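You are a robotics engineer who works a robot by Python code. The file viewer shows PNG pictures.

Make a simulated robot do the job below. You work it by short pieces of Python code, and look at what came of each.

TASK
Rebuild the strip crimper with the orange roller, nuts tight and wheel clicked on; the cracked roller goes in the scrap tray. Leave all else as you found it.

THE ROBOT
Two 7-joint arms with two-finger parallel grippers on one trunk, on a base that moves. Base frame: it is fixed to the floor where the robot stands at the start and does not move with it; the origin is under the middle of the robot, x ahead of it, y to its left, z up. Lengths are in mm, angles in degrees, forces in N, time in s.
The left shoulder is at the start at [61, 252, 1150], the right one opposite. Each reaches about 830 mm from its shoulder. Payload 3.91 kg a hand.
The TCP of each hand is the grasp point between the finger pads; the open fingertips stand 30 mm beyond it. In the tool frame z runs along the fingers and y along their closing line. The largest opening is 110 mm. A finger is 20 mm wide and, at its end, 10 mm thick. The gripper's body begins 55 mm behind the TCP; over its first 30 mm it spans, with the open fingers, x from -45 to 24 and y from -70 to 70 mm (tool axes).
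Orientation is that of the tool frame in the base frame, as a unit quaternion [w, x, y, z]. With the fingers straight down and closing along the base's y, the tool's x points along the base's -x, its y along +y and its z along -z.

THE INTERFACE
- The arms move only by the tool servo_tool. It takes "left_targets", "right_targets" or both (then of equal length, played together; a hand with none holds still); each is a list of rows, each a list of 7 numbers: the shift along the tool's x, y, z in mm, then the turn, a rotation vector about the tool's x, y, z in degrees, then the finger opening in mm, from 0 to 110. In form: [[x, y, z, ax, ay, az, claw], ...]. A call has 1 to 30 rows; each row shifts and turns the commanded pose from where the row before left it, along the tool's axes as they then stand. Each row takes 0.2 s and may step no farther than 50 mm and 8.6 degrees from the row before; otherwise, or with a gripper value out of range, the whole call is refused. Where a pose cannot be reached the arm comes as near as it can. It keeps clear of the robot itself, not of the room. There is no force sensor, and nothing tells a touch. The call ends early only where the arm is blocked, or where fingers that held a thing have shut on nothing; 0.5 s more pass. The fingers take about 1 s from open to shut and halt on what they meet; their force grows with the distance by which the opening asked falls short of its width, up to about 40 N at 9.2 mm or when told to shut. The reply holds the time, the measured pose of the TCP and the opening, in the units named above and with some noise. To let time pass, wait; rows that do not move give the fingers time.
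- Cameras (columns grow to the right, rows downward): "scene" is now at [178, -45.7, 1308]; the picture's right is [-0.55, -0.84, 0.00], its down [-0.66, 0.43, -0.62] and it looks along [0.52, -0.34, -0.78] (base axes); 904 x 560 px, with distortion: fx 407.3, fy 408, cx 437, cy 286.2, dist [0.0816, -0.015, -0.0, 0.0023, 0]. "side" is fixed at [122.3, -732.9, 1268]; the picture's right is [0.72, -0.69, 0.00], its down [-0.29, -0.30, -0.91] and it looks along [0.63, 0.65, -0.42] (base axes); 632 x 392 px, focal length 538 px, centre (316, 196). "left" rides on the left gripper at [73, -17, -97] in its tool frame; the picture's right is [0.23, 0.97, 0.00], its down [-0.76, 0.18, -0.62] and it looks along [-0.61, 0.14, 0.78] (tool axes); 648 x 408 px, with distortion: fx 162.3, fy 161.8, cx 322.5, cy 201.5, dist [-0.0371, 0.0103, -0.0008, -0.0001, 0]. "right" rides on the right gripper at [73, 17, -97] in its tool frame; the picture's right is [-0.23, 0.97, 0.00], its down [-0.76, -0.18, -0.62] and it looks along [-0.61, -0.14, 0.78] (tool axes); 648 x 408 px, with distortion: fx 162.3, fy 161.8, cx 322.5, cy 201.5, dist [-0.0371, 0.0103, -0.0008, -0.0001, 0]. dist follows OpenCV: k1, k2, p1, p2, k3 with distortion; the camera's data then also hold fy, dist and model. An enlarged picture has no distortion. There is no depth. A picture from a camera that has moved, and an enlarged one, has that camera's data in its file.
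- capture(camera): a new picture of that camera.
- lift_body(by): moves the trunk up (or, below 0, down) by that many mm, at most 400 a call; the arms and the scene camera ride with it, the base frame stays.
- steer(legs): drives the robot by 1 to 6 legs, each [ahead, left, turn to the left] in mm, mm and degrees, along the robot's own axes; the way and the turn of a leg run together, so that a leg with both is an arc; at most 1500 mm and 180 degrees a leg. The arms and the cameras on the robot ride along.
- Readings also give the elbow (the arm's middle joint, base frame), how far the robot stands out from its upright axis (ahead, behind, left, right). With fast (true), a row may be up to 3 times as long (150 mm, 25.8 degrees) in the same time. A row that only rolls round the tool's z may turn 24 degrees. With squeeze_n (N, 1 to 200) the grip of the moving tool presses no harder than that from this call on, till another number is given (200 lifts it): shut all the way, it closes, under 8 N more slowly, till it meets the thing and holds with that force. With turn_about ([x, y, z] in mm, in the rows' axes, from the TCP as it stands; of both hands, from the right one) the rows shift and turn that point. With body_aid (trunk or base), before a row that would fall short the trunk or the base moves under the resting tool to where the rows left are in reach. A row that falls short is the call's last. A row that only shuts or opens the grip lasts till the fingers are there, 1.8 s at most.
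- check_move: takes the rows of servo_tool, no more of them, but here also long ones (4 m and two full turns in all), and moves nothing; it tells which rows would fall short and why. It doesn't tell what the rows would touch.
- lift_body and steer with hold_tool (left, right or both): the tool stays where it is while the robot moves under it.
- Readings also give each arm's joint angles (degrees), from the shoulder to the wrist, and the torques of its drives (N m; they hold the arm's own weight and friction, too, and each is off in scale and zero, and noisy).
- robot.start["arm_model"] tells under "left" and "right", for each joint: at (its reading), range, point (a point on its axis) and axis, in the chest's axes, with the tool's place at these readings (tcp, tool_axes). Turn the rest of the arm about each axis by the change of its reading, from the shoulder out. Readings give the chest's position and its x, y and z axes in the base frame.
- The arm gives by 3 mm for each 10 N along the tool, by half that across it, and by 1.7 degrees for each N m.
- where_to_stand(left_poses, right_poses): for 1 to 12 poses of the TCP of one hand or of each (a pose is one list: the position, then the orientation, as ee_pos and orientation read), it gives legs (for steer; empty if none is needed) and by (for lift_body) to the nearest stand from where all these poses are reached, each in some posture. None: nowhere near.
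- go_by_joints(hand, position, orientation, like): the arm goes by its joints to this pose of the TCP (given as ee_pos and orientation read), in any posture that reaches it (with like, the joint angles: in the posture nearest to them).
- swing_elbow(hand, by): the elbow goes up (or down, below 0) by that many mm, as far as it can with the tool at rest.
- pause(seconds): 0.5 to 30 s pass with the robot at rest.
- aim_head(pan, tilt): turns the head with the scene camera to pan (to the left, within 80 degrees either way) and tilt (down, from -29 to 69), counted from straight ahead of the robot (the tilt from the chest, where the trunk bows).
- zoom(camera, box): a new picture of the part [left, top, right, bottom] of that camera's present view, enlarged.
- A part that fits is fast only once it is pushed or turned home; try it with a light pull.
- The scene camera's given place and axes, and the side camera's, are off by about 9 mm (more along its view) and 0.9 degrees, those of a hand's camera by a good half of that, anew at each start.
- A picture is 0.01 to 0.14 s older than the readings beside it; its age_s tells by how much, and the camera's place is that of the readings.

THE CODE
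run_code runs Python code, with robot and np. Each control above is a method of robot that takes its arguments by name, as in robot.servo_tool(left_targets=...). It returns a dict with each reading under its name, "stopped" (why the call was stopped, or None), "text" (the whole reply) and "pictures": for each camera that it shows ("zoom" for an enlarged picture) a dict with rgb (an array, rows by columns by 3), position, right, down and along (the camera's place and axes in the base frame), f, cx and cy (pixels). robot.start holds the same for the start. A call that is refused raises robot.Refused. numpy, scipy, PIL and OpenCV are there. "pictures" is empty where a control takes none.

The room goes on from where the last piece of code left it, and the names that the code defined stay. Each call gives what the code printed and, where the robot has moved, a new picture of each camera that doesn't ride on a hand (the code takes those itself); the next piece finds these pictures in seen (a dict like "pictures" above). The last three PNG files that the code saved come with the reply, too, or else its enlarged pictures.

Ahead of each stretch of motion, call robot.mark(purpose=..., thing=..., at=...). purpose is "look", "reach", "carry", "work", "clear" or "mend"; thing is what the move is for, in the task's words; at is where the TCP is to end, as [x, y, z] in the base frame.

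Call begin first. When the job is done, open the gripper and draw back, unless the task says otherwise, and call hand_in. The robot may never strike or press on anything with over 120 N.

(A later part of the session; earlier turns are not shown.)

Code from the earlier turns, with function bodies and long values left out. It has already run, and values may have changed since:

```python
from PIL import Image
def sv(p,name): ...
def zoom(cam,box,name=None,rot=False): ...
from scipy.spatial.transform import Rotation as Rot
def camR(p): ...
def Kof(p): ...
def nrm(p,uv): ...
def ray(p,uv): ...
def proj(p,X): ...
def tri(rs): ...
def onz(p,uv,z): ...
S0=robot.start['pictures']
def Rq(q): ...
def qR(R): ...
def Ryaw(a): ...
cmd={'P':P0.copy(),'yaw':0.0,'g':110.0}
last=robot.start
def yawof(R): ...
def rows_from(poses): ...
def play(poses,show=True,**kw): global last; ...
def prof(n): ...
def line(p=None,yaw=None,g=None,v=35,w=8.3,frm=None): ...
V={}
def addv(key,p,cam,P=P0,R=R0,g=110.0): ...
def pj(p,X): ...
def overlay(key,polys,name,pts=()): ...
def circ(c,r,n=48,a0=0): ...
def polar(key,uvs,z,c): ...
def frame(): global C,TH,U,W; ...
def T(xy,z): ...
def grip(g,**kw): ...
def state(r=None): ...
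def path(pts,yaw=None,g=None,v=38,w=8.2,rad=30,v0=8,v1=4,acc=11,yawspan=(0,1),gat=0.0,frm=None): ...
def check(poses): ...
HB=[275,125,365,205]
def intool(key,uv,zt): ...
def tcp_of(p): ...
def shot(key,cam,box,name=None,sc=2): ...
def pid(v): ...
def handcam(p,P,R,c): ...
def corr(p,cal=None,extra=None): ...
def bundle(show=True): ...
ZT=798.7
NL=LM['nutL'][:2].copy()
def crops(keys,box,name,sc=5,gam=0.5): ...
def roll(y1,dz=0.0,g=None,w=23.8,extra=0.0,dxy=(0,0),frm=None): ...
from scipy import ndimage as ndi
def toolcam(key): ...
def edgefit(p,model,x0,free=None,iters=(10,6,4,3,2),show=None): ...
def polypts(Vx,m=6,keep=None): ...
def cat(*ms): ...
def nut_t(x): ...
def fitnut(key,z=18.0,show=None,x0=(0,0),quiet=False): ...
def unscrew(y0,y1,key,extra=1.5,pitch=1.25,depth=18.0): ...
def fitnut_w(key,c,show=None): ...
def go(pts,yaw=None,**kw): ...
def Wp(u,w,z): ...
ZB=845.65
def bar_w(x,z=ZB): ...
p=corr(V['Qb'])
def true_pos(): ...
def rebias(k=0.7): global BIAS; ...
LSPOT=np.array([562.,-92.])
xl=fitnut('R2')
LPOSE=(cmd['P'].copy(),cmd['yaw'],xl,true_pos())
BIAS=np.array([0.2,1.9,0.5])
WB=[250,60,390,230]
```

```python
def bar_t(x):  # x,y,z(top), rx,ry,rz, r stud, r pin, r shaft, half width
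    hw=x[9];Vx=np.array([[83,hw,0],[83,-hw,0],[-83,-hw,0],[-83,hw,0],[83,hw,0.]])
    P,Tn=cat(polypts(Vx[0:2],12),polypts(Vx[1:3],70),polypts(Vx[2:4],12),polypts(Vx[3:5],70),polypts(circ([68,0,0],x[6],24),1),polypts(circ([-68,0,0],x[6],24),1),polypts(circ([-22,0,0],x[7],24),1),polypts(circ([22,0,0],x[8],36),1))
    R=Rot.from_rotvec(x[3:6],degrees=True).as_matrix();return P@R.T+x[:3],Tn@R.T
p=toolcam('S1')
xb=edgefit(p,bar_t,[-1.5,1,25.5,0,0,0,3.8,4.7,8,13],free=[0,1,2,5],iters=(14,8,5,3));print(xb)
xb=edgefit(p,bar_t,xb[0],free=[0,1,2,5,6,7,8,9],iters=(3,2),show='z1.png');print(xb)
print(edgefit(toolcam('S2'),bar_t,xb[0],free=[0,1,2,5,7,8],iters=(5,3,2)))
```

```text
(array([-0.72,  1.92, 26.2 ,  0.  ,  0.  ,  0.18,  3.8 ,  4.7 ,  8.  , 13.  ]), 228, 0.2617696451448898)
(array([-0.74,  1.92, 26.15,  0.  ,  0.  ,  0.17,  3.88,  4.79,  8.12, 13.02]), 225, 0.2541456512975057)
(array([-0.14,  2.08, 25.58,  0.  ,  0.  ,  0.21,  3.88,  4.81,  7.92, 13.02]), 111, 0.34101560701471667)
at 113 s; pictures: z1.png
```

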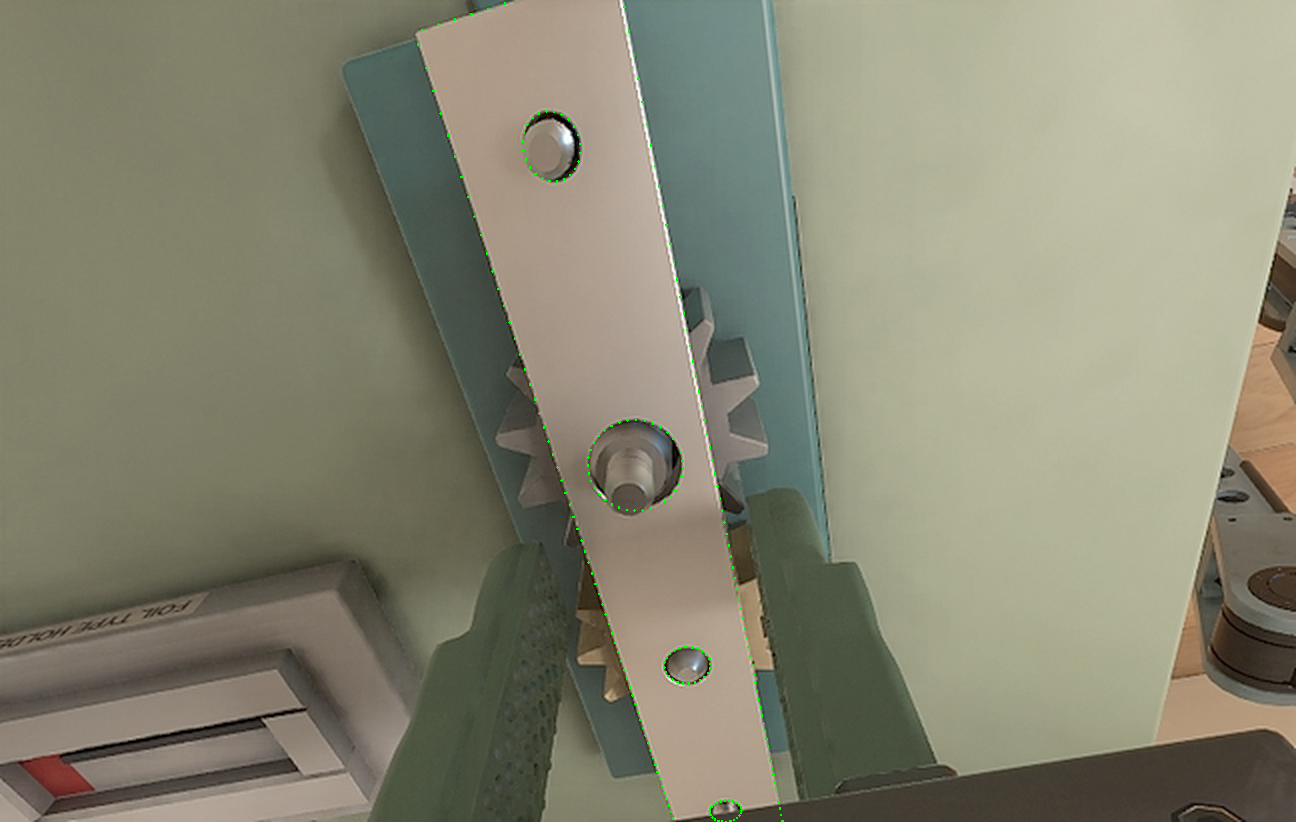

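```python
pp=cmd['P']+Ryaw(cmd['yaw'])@[-0.5,1.7,1.9]
r=play([(pp,96.05,38),(pp,96.05,0)])
shot('T1','right',WB,'z1.png')
def fitbar(key,x0,free=[0,1,2,5],show=None,iters=(14,8,5,3,2)):
    o=edgefit(toolcam(key),bar_t,list(x0[:6])+[3.88,4.8,8.1,13.0],free=free,iters=iters,show=show);print(key,o[0][:6],o[1:]);return o[0]
xb1=fitbar('T1',[0,0,24,0,0,0])
robot.mark(purpose='carry',thing='top bar',at=[*C,903])
r=go([cmd['P']+[0,0,33]],v0=3,acc=2.5,v1=5,v=10);rebias()
shot('T2','right',WB,'z2.png');xb2=fitbar('T2',xb1,free=[0,1,2,4,5])
shot('Ts','scene',[340,205,490,325],'z3.png',sc=1.5)
```

```text
t 113.3 P [ 566.6 -243.3  870.6] err [1.99 2.13 2.  ] yaw 96.00 (cmd 96.05) tilt [0.08 0.09] g 25.0 stop None
   q [99.5, 39.1, -81.0, 84.4, 77.9, -87.6, -51.2] tau [18.89, 1.01, 8.0, 0.91, -0.01, -0.01, -0.02] chest [42.7, 0.4, 1159.0]
T1 [-0.37  0.16 24.42  0.    0.   -0.31] (195, 0.25410750978643976)
t 114.9 P [ 565.6 -241.8  902.8] err [0.99 3.63 1.2 ] yaw 95.75 (cmd 96.05) tilt [0.07 0.25] g 24.8 stop None
   q [101.9, 39.6, -79.4, 86.2, 79.5, -91.0, -50.4] tau [19.74, 1.65, 8.97, 0.73, -0.02, -0.1, -0.06] chest [42.9, 0.4, 1159.0]
true [ 565.72 -242.59  902.89] e [1.11 2.84 1.29] BIAS [1.12 2.19 1.15]
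T2 [-0.37  0.15 24.43  0.   -0.13 -0.33] (191, 0.26669876805013054)
at 115 s; pictures: scene, side, z1.png, z2.png, z3.png
```

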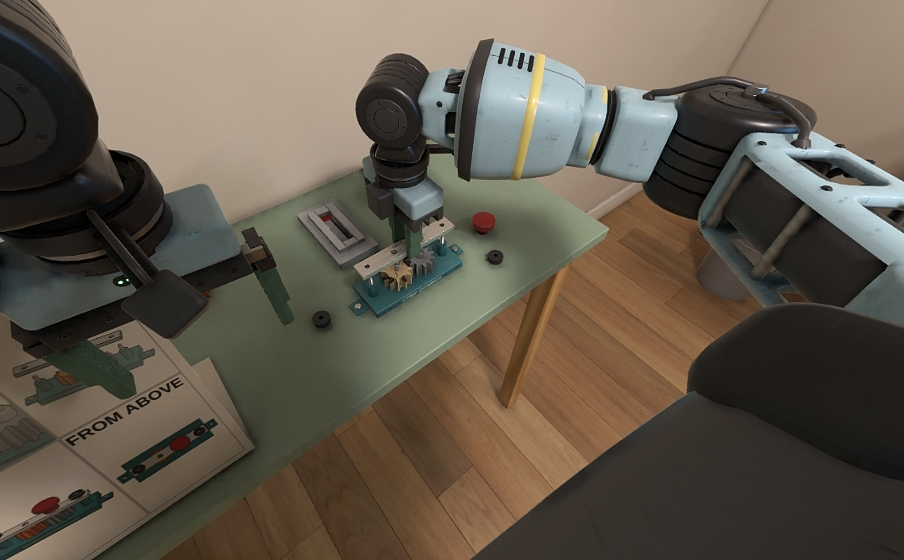

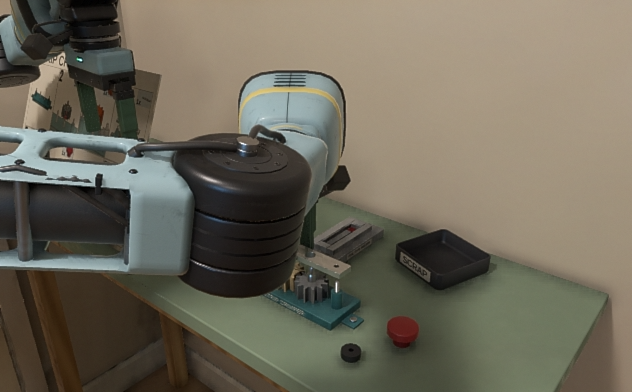

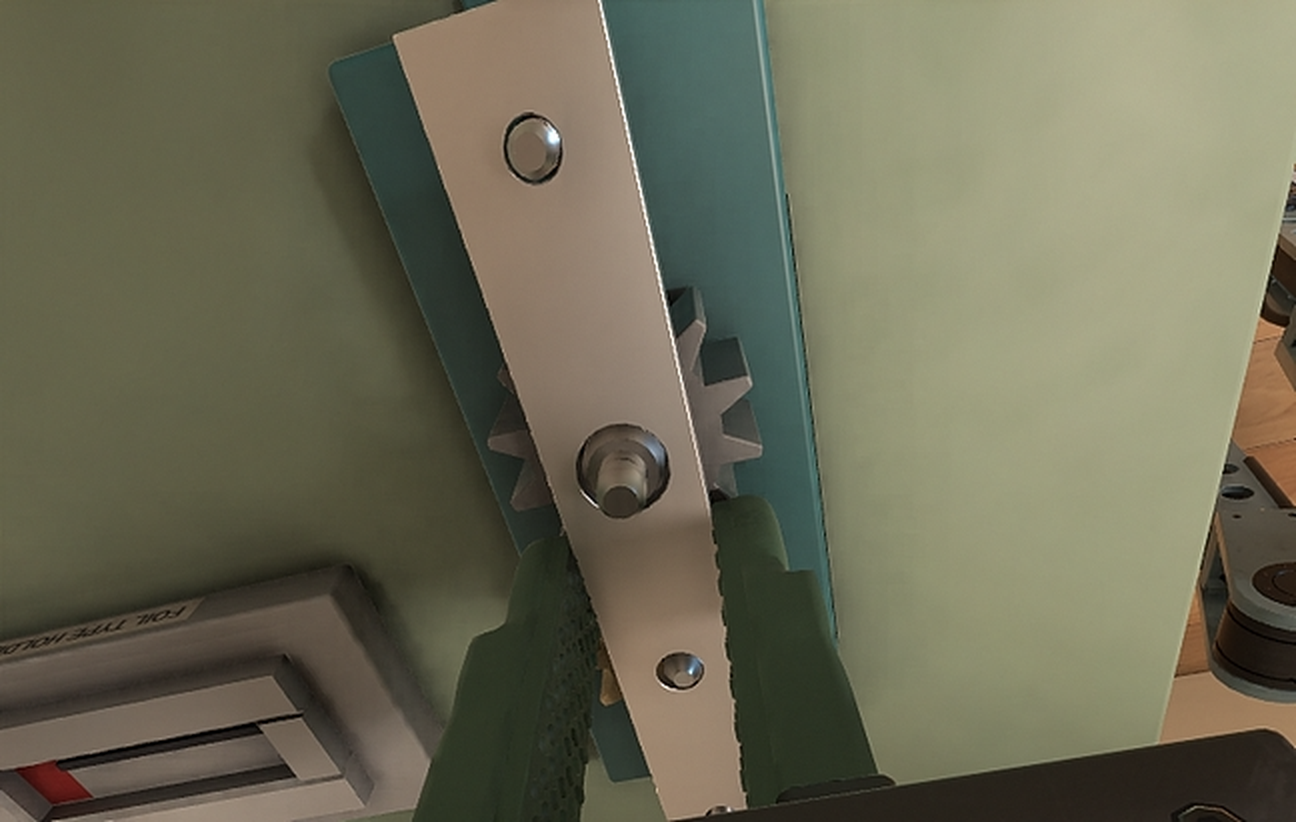

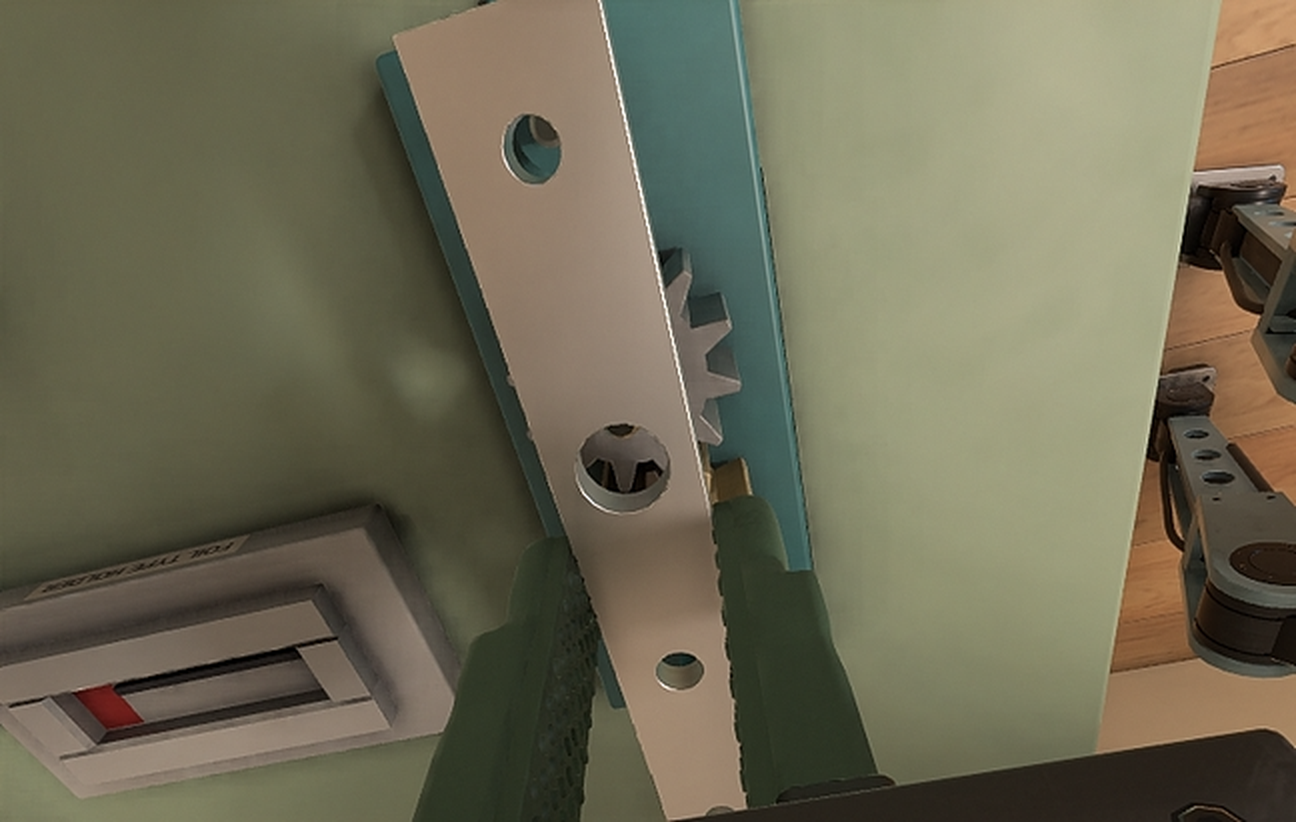

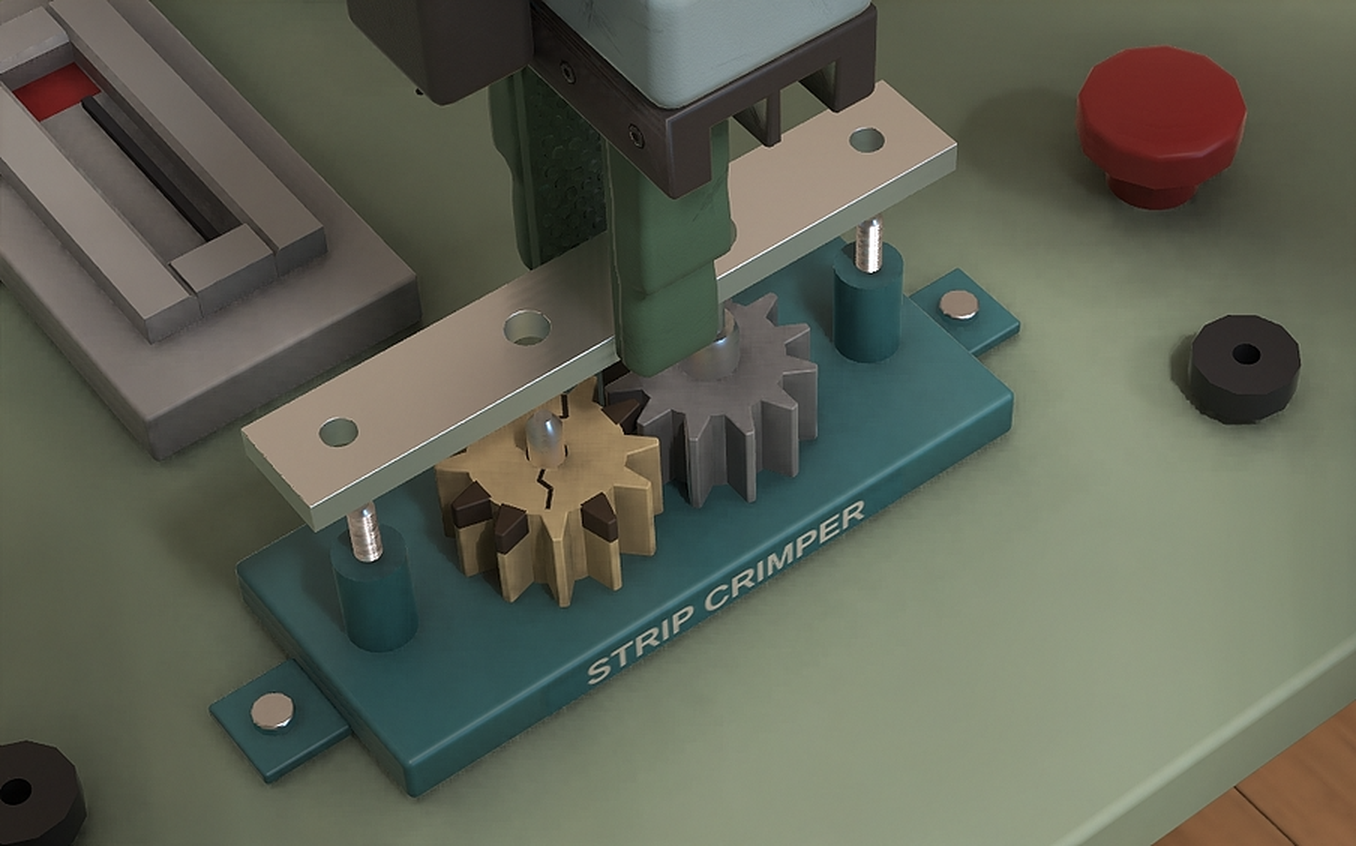

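```python
s0=dict(S0['scene']);s0['cam']='scene';s0c=corr(s0)
for uv in [(520,299),(170,550),(400,378)]:
    X=onz(s0c,uv,ZT);print(X,(X[:2]-C)@W)
BSPOT=C-80*W
robot.mark(purpose='carry',thing='top bar',at=[*BSPOT,830])
r=go([T(BSPOT,903),T(BSPOT,833)],rad=30,v0=10,v1=4);rebias()
shot('U1','right',WB,'z1.png');fitbar('U1',xb2,free=[0,1,2,4,5])
shot('Us','scene',[340,205,520,350],'z2.png',sc=1.5)
shot('Ul','left',[130,130,250,200],'z3.png')
```

```text
[ 437.09 -369.    798.7 ] -141.99833955641617
[384.29 145.87 798.7 ] -139.93444567880343
[ 421.   -144.75  798.7 ] -134.23287166933343
t 116.6 P [ 488.6 -252.2  832. ] err [2.72 2.31 0.15] yaw 95.75 (cmd 96.05) tilt [0.07 0.25] g 24.8 stop None
   q [93.9, 48.7, -83.3, 103.1, 73.9, -83.6, -41.4] tau [15.45, 2.16, 8.24, 1.83, -0.13, 0.02, -0.03] chest [42.6, -0.9, 1158.2]
true [ 487.9  -251.44  832.29] e [2.02 3.08 0.44] BIAS [1.75 2.81 0.66]
U1 [-0.42  0.14 24.6   0.   -0.27 -0.33] (193, 0.25643162076054704)
at 117 s; pictures: scene, side, z1.png, z2.png, z3.png
```

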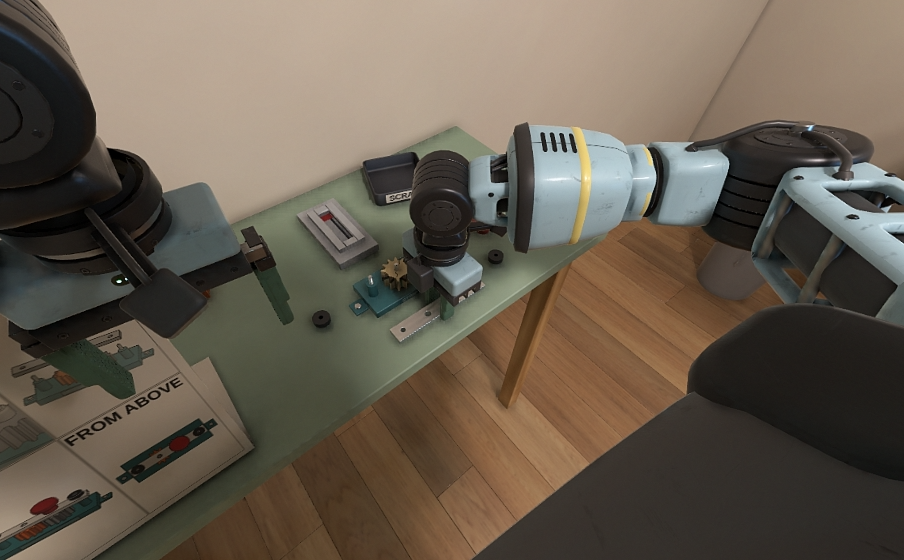

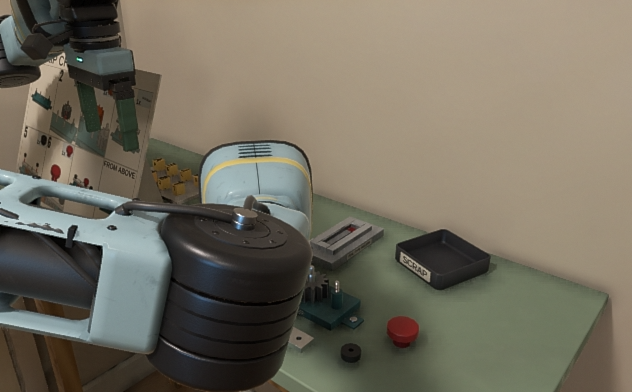

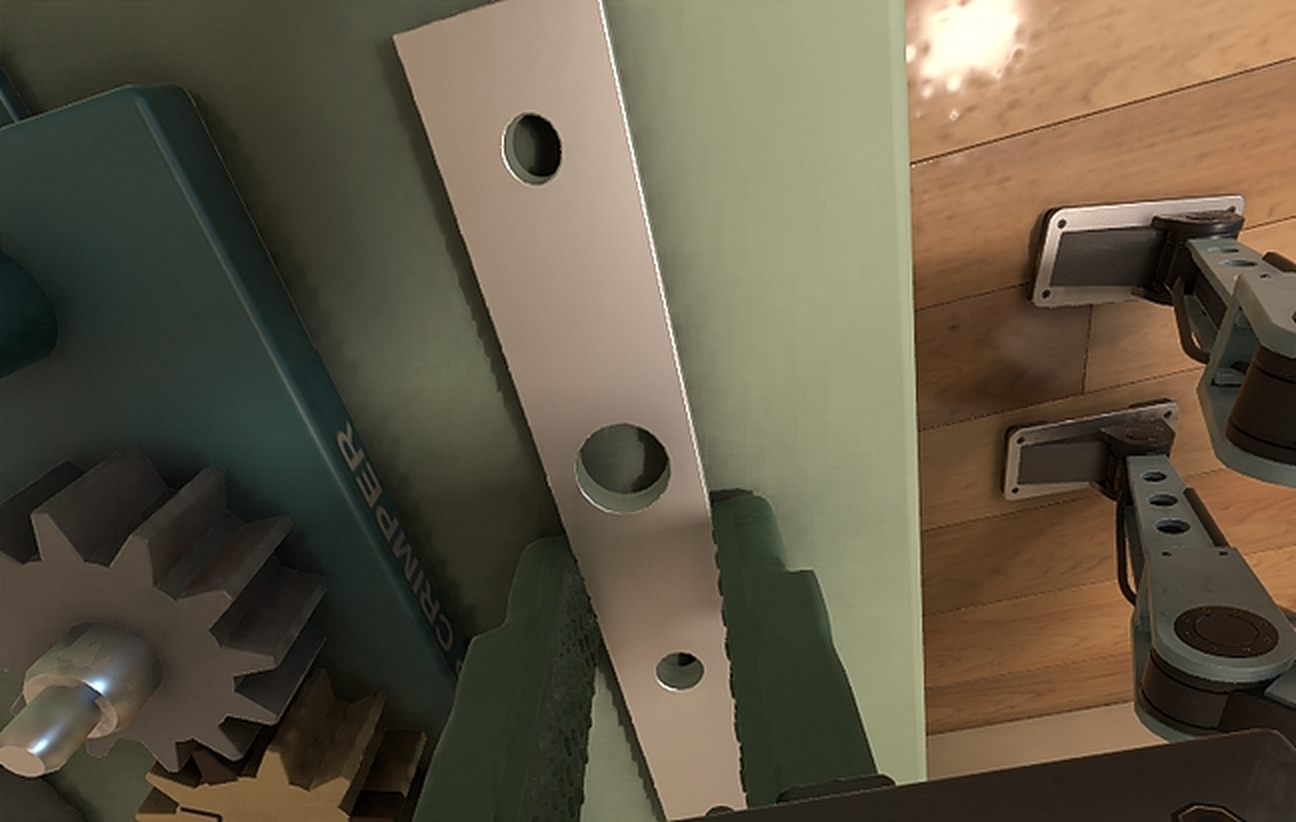

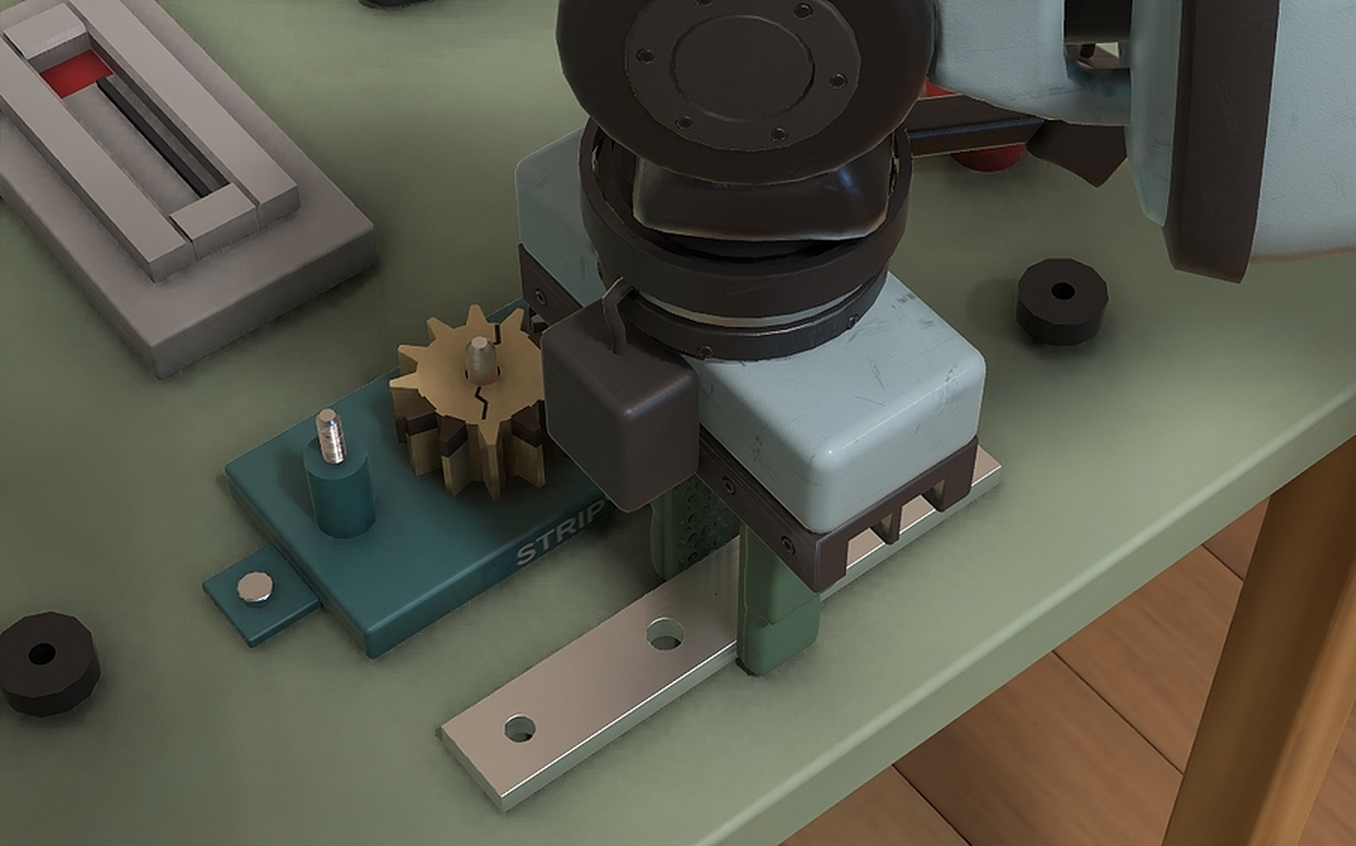

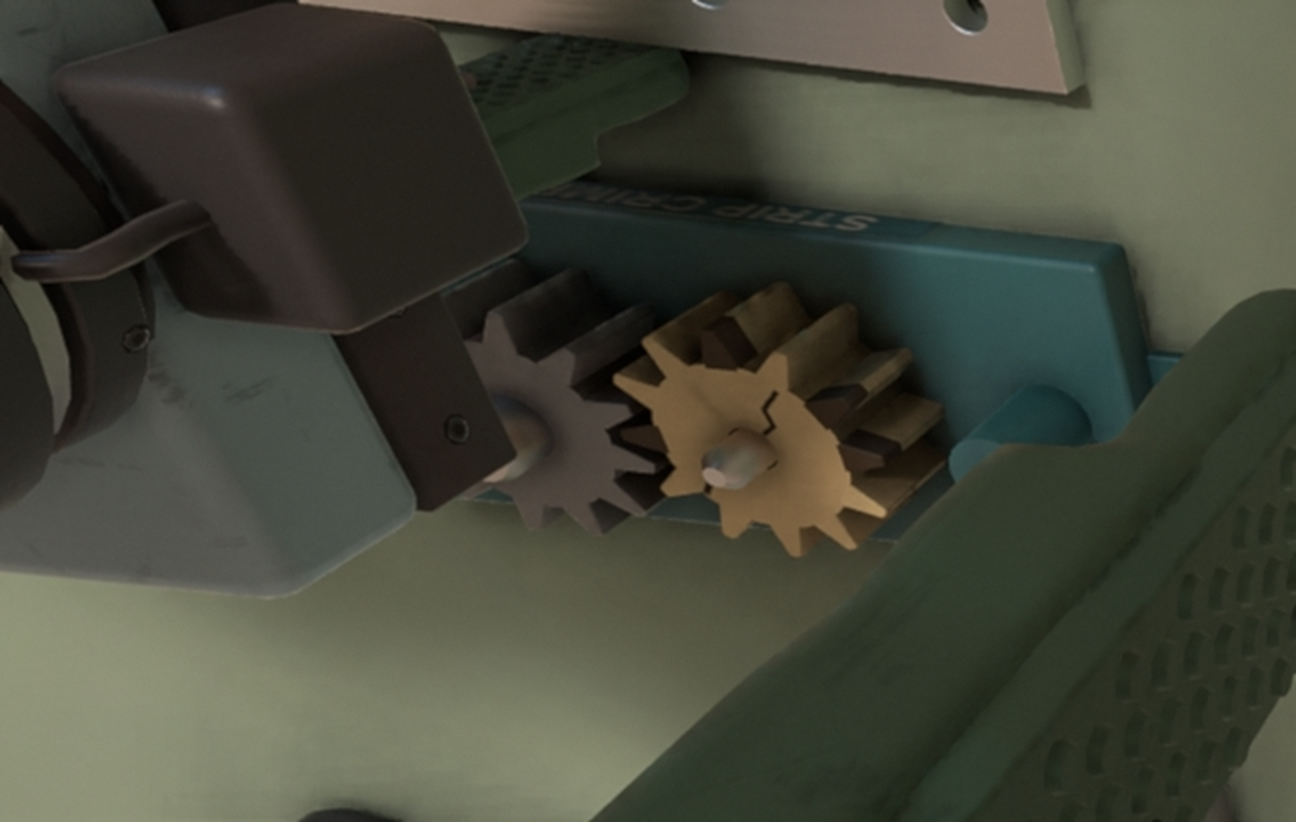

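```python
r=play(line(cmd['P']+[0,0,-2.2]))
robot.mark(purpose='clear',thing='top bar',at=[*BSPOT,860])
r=grip(40)
shot('U2','right',WB);xb3=fitbar('U2',xb1);BPOSE=(cmd['P'].copy(),cmd['yaw'],xb3,true_pos());print(BPOSE)
def gear_m(x):  # x,y,z,phase, Rtip, Rroot, half tip, half root, hole r
    Vx=[]
    for k in range(12):
        a=np.radians(x[3]+30*k);e=np.array([np.cos(a),np.sin(a),0]);t=np.array([-np.sin(a),np.cos(a),0])
        Vx+=[e*x[5]-t*x[7],e*x[4]-t*x[6],e*x[4]+t*x[6],e*x[5]+t*x[7]]
    Vx=np.array(Vx+[Vx[0]])+x[:3];A=Vx[:-1];B=Vx[1:];D=(B-A)/np.linalg.norm(B-A,axis=1)[:,None]
    P=[];Tn=[]
    for t in(.15,.35,.55,.75,.9): P.append(A[0::2]+(B-A)[0::2]*t);Tn.append(D[0::2])
    for t in(.35,.65): P.append(A[1::2]+(B-A)[1::2]*t);Tn.append(D[1::2])
    if len(x)>8:
        a=np.linspace(0,2*np.pi,30,endpoint=False);P.append(x[:3]+x[8]*np.c_[np.cos(a),np.sin(a),0*a]);Tn.append(np.c_[-np.sin(a),np.cos(a),0*a])
    return np.vstack(P),np.vstack(Tn)
GP=[25.4,17.2,0.9,3.0]
def search(p,model,x0,dxs,dys,dzs,phs):
    img=ndi.gaussian_filter(np.sqrt(p['rgb'].astype(float)+4),(1.8,1.8,0));gy,gx=np.gradient(img,axis=(0,1));best=None
    for dz in dzs:
      for ph in phs:
        x=np.array(x0,float);x[2]+=dz;x[3]=ph
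        X,Tn=model(x);uv=pj(p,X);t=pj(p,X+Tn*.05)-uv;t/=np.linalg.norm(t,axis=1)[:,None]
        for dx in dxs:
            for dy in dys:
                u=np.clip(pj(p,X+[dx,dy,0]).astype(int),0,[img.shape[1]-1,img.shape[0]-1])
                sc_=np.minimum(np.linalg.norm(-gx[u[:,1],u[:,0]]*t[:,1:]+gy[u[:,1],u[:,0]]*t[:,:1],axis=1),.35).sum()
                if best is None or sc_>best[0]: y=x.copy();y[:2]+=[dx,dy];best=(sc_,y)
    return best[1]
def fitgear(p,c,free=[0,1,3],rng=2,dzs=(0,),show=None,hole=None,step=.5):
    g_=np.arange(-rng,rng+.01,step)
    x=search(p,gear_m,[*c,0,*GP]+([hole] if hole else []),g_,g_,dzs,np.arange(0,30,1.5))
    o=edgefit(p,gear_m,x,free=free,iters=(4,3,2,2),show=show);print(o);return o[0]
PIN=C+22*U
gt=fitgear(corr(V['Us']),[*PIN,834.7],free=[0,1,3,4,5,6,7],show='z1.png')
gg=fitgear(corr(V['Ts']),[*(C-22*U),834.7],free=[0,1,3])
gg=fitgear(corr(V['U1']),[*(C-22*U),834.7],free=[0,1,3,4,5,6,7],show='z2.png')
```

```text
t 116.9 P [ 488.5 -252.1  832. ] err [2.62 2.41 2.35] yaw 95.75 (cmd 96.05) tilt [0.07 0.25] g 24.8 stop None
   q [93.9, 48.7, -83.3, 103.0, 73.9, -83.6, -41.5] tau [14.61, 1.97, 7.72, 0.77, -0.16, 0.06, -0.07] chest [42.4, -0.9, 1158.2]
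t 117.5 P [ 489.3 -250.4  830.4] err [3.42 4.11 0.75] yaw 95.75 (cmd 96.05) tilt [0.08 0.08] g 40.0 stop None
   q [93.8, 48.7, -83.4, 102.9, 73.8, -83.6, -41.5] tau [15.34, 2.79, 8.3, 1.54, -0.13, 0.06, 0.03] chest [42.6, -0.9, 1158.1]
U2 [-0.48  0.25 23.32  0.    0.   -0.31] (213, 0.451614019343322)
(array([ 485.88, -254.51,  829.65]), np.float64(96.05), array([-0.48,  0.25, 23.32,  0.  ,  0.  , -0.31,  3.88,  4.8 ,  8.1 , 13.  ]), array([ 489.1 , -251.72,  830.63]))
(array([ 565.65, -222.48,  834.7 ,    6.25,   24.5 ,   17.42,    1.09,    2.95]), 137, 0.24987081856418014)
(array([ 570.99, -266.96,  834.7 ,   20.91,   25.4 ,   17.2 ,    0.9 ,    3.  ]), 120, 0.26616480578290735)
(array([ 571.82, -263.69,  834.7 ,   21.28,   25.18,   17.75,    1.15,    3.06]), 122, 0.46889996265492134)
at 118 s; pictures: scene, side, z1.png, z2.png
```

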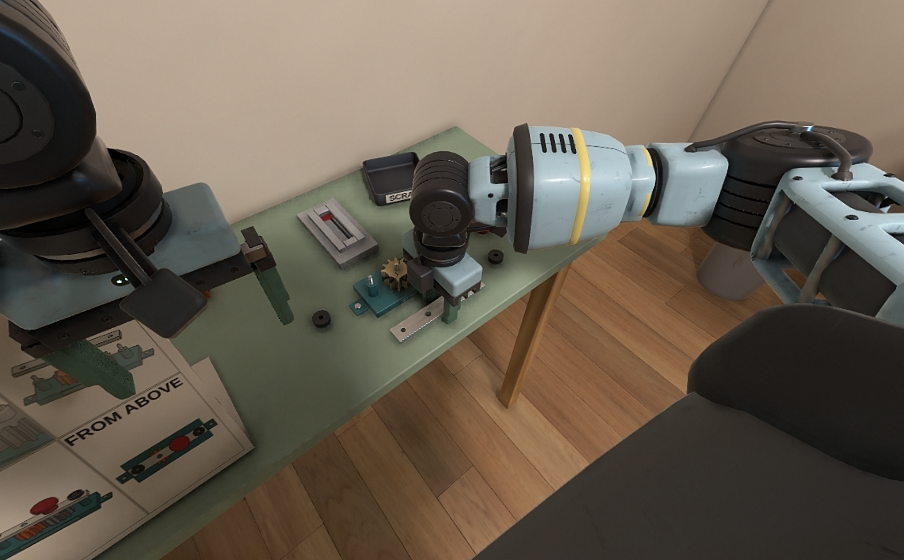

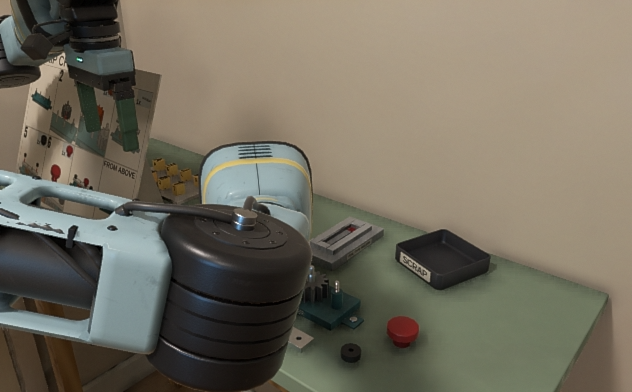

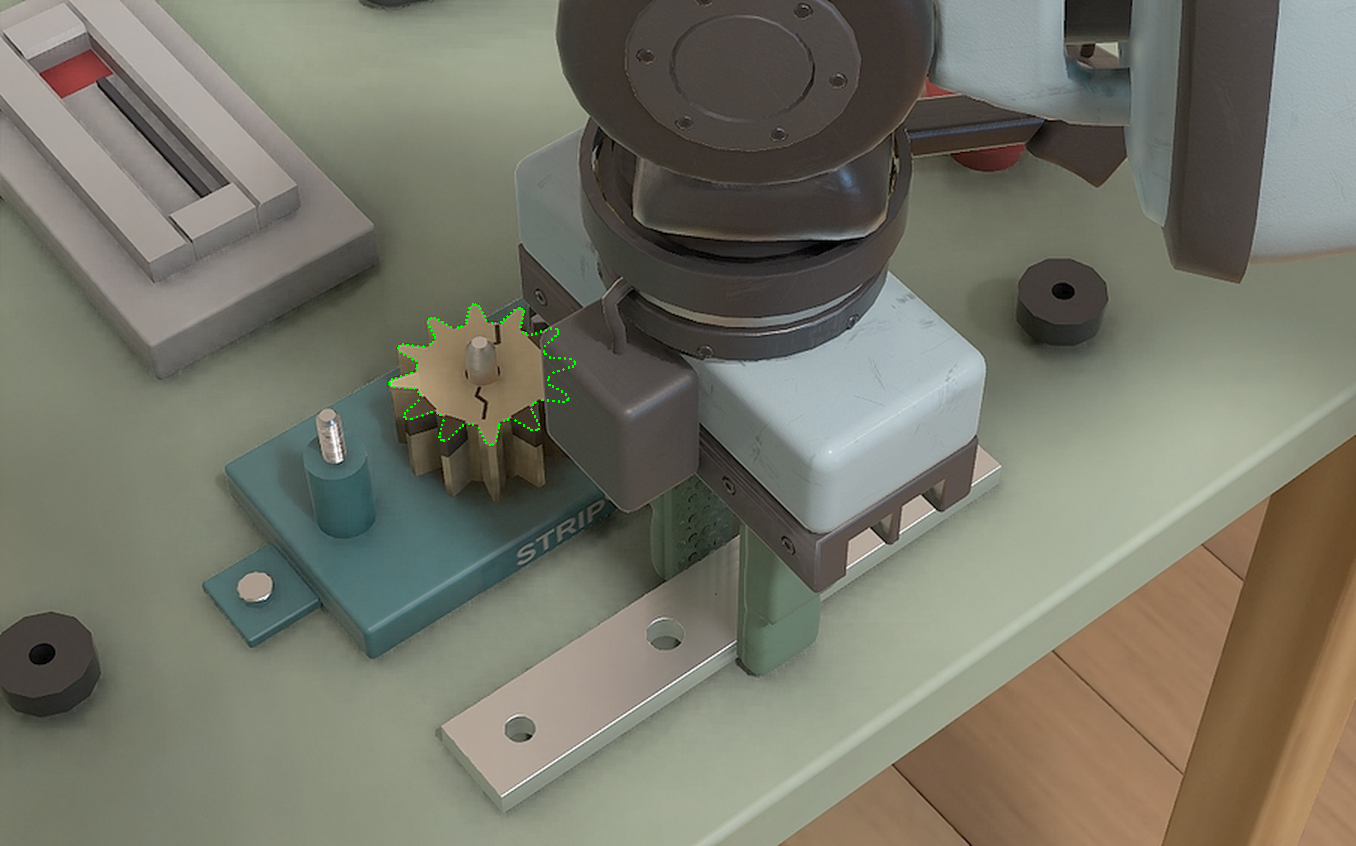

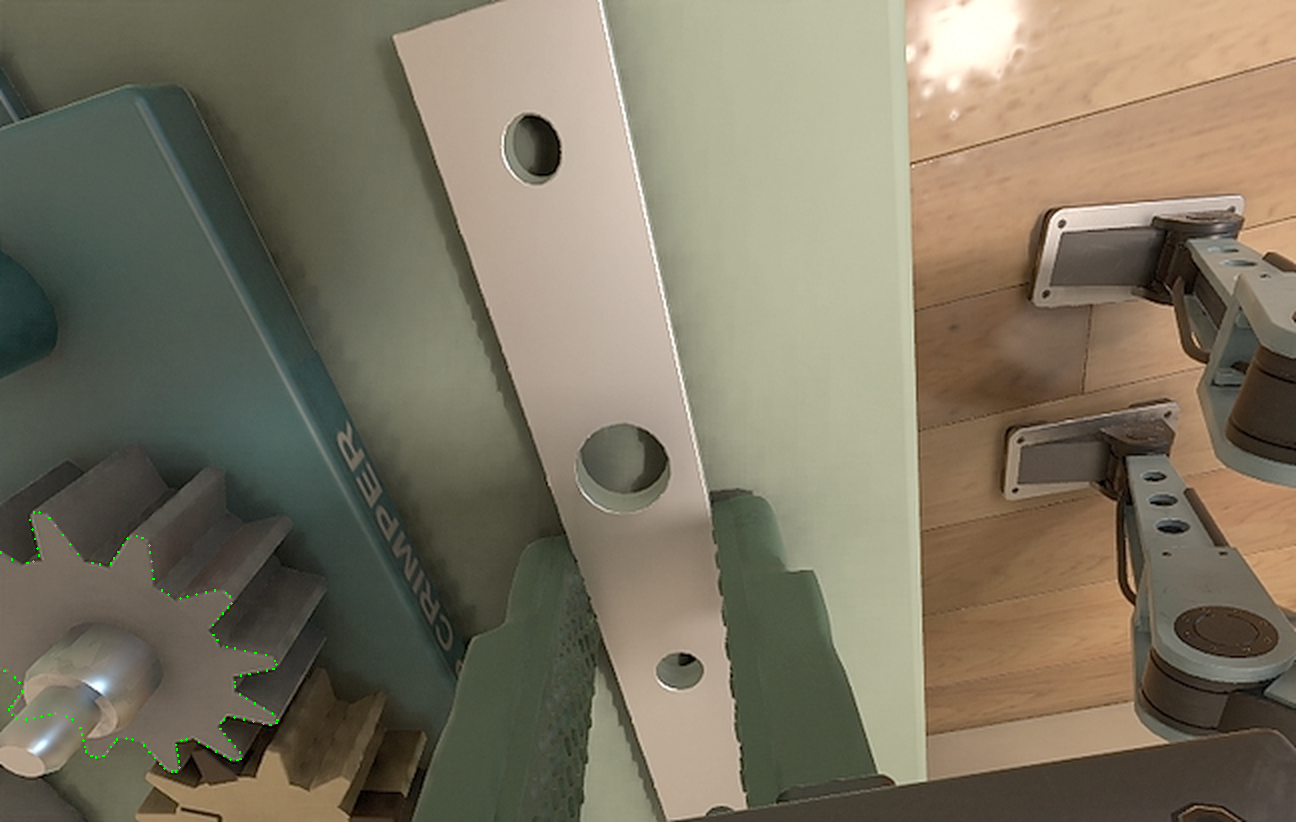

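```python
shot('Ws','scene',[345,135,455,220],'z1.png',sc=1.3)
shot('Wd','side',[385,220,500,297],'z2.png')
shot('Wl','left',[270,185,378,253],'z3.png')
```

```text
at 118 s; pictures: z1.png, z2.png, z3.png
```

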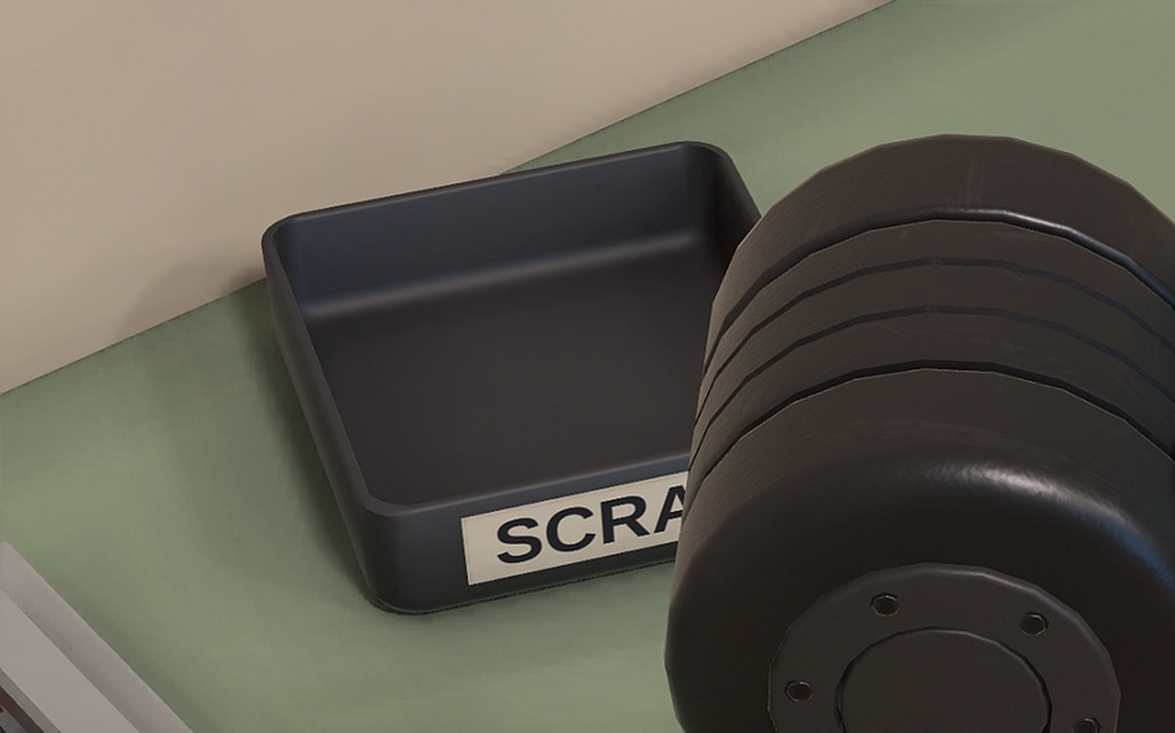

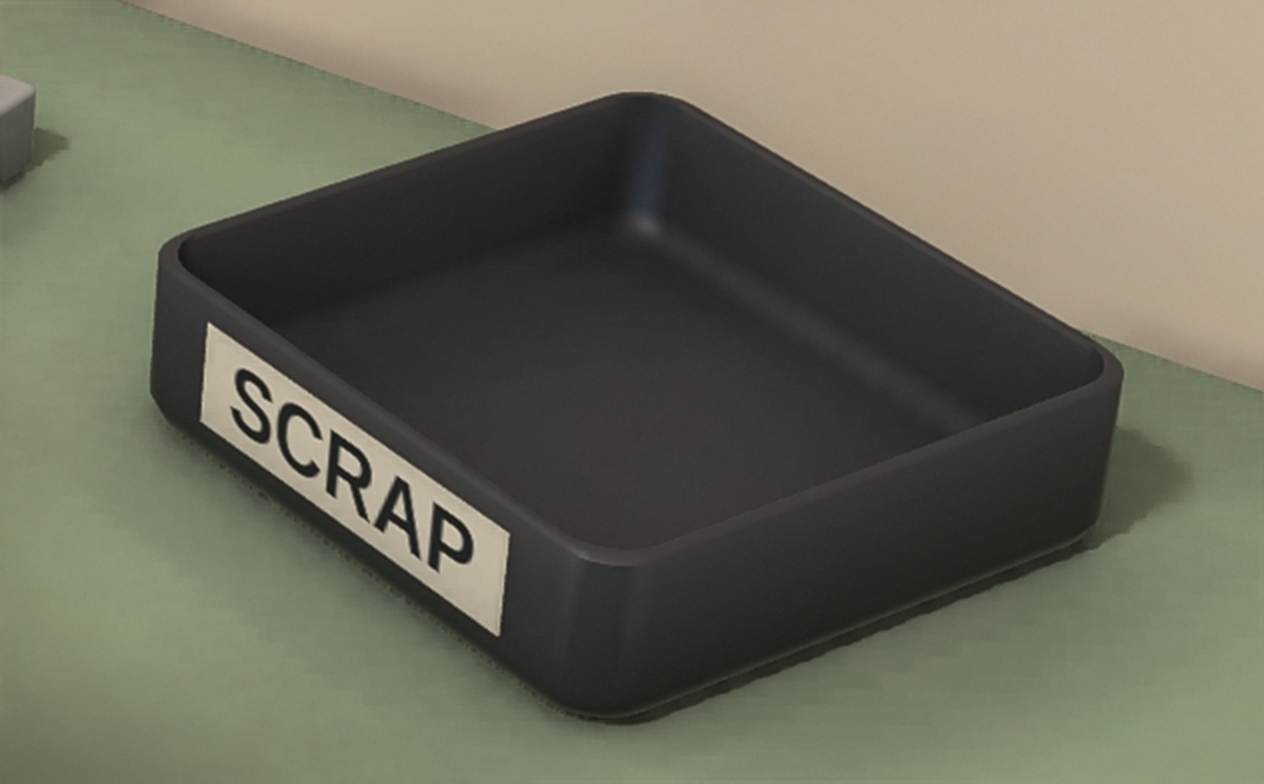

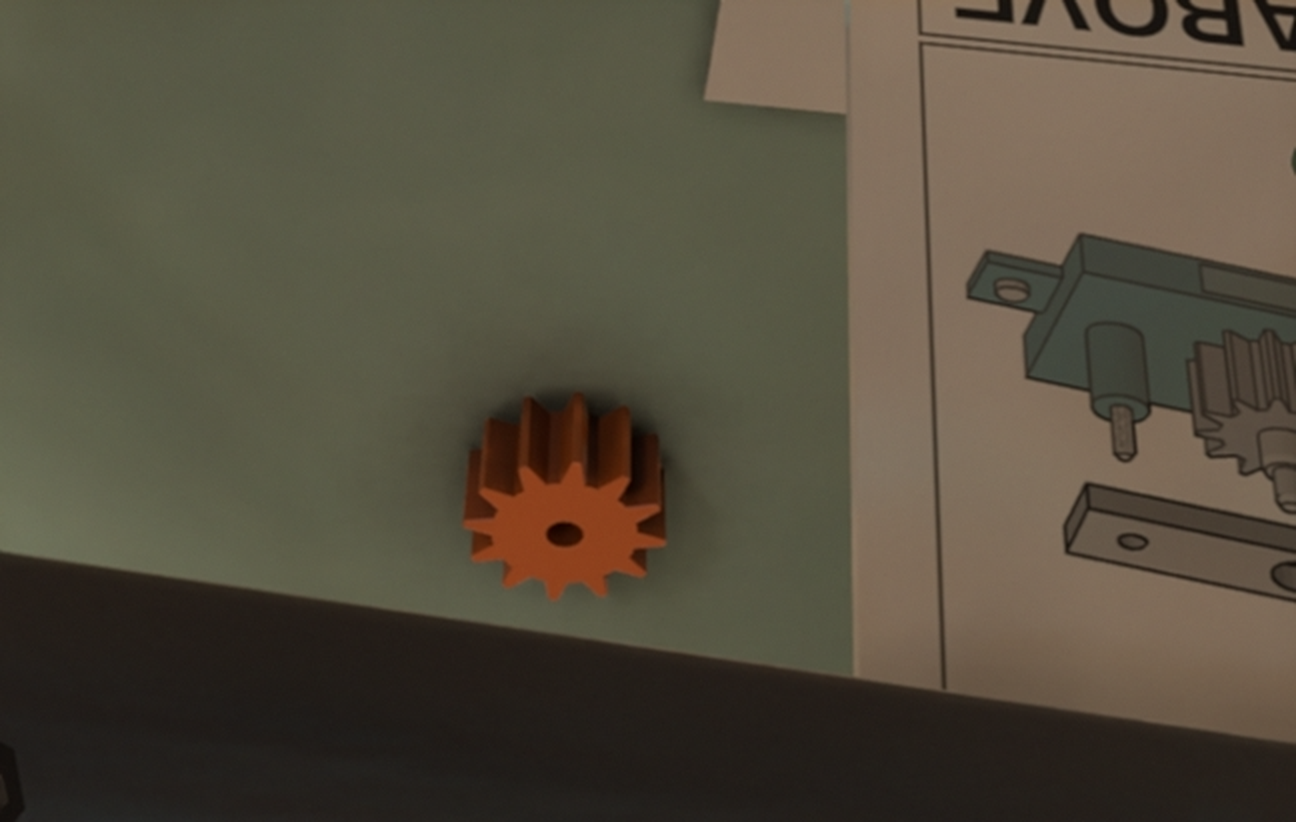

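```python
a=corr(V['Ws']);b=corr(V['Wd'])
print('label',tri([ray(a,(461,518)),ray(b,(207,322))]))
for n,(u1,u2) in {'FL':((372,512),(163,254)),'BL':((270,222),(640,92)),'BR':((707,143),(1122,368))}.items(): print(n,tri([ray(a,u1),ray(b,u2)]))
cs=[onz(b,u,829) for u in [(160,254),(640,92),(1122,368),(610,564)]];print(np.array(cs),np.mean(cs,0))
TRAY=np.mean(cs,0)[:2]
print('back edge',onz(b,(120,0),ZT),onz(b,(1264,390),ZT))
# left camera: offset from the pin
pl1=corr(V['Ul']);print('pin by left',onz(pl1,(712,476),848.8),PIN)
print('orange by left',onz(corr(V['Wl']),(565,534),ZT+24))
d0=dict(S0['side']);d0['cam']='side';print('orange by side',onz(corr(d0),(249,194.5),ZT+24))
GP=[24.5,17.4,1.1,2.95];ZG=836.6
BIAS=np.array([1.4,2.4,0.9])
robot.mark(purpose='reach',thing='cracked roller',at=[*PIN,853])
r=go([T(BSPOT,905),T(PIN,905),T(PIN,853)],yaw=111.3,g=64,gat=0.15,rad=30,v0=10,v1=5,yawspan=(.15,.7));rebias()
GB=[262,112,378,218]
shot('X1','right',GB,'z1.png')
xg=fitgear(toolcam('X1'),[0,0,16.5],free=[0,1,2,3],rng=3,dzs=(-1.5,0,1.5),show='z1.png')
```

```text
label (array([ 739.34, -295.02,  824.84]), [0.01, 0.01])
FL (array([ 748.5 , -279.1 ,  826.91]), [0.06, 0.06])
BL (array([ 845.99, -304.06,  829.71]), [0.79, 0.79])
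BR (array([ 824.21, -404.96,  827.72]), [0.15, 0.15])
[[ 745.09 -280.95  829.  ]
 [ 845.65 -303.91  829.  ]
 [ 822.45 -405.83  829.  ]
 [ 720.5  -381.64  829.  ]] [ 783.42 -343.09  829.  ]
back edge [ 857.52 -186.42  798.7 ] [ 881.06 -402.95  798.7 ]
pin by left [ 567.16 -225.25  848.8 ] [ 564.22 -221.97]
orange by left [710.98  57.96 822.7 ]
orange by side [704.71  52.8  822.7 ]
t 119.7 P [ 564.2 -224.2  854.9] err [1.38 0.17 2.8 ] yaw 111.19 (cmd 111.30) tilt [-0.13 -0.19] g 64.1 stop None
   q [98.8, 36.7, -82.4, 84.2, 77.0, -86.3, -64.0] tau [18.92, 1.77, 8.56, 1.42, -0.1, 0.01, 0.02] chest [42.5, -1.0, 1158.3]
true [ 564.34 -224.15  854.12] e [1.51 0.22 2.02] BIAS [1.48 0.87 1.68]
(array([-1.05, -0.57, 17.45, 14.98, 24.5 , 17.4 ,  1.1 ,  2.95]), 166, 0.6888742712749254)
at 120 s; pictures: scene, side, z1.png
```

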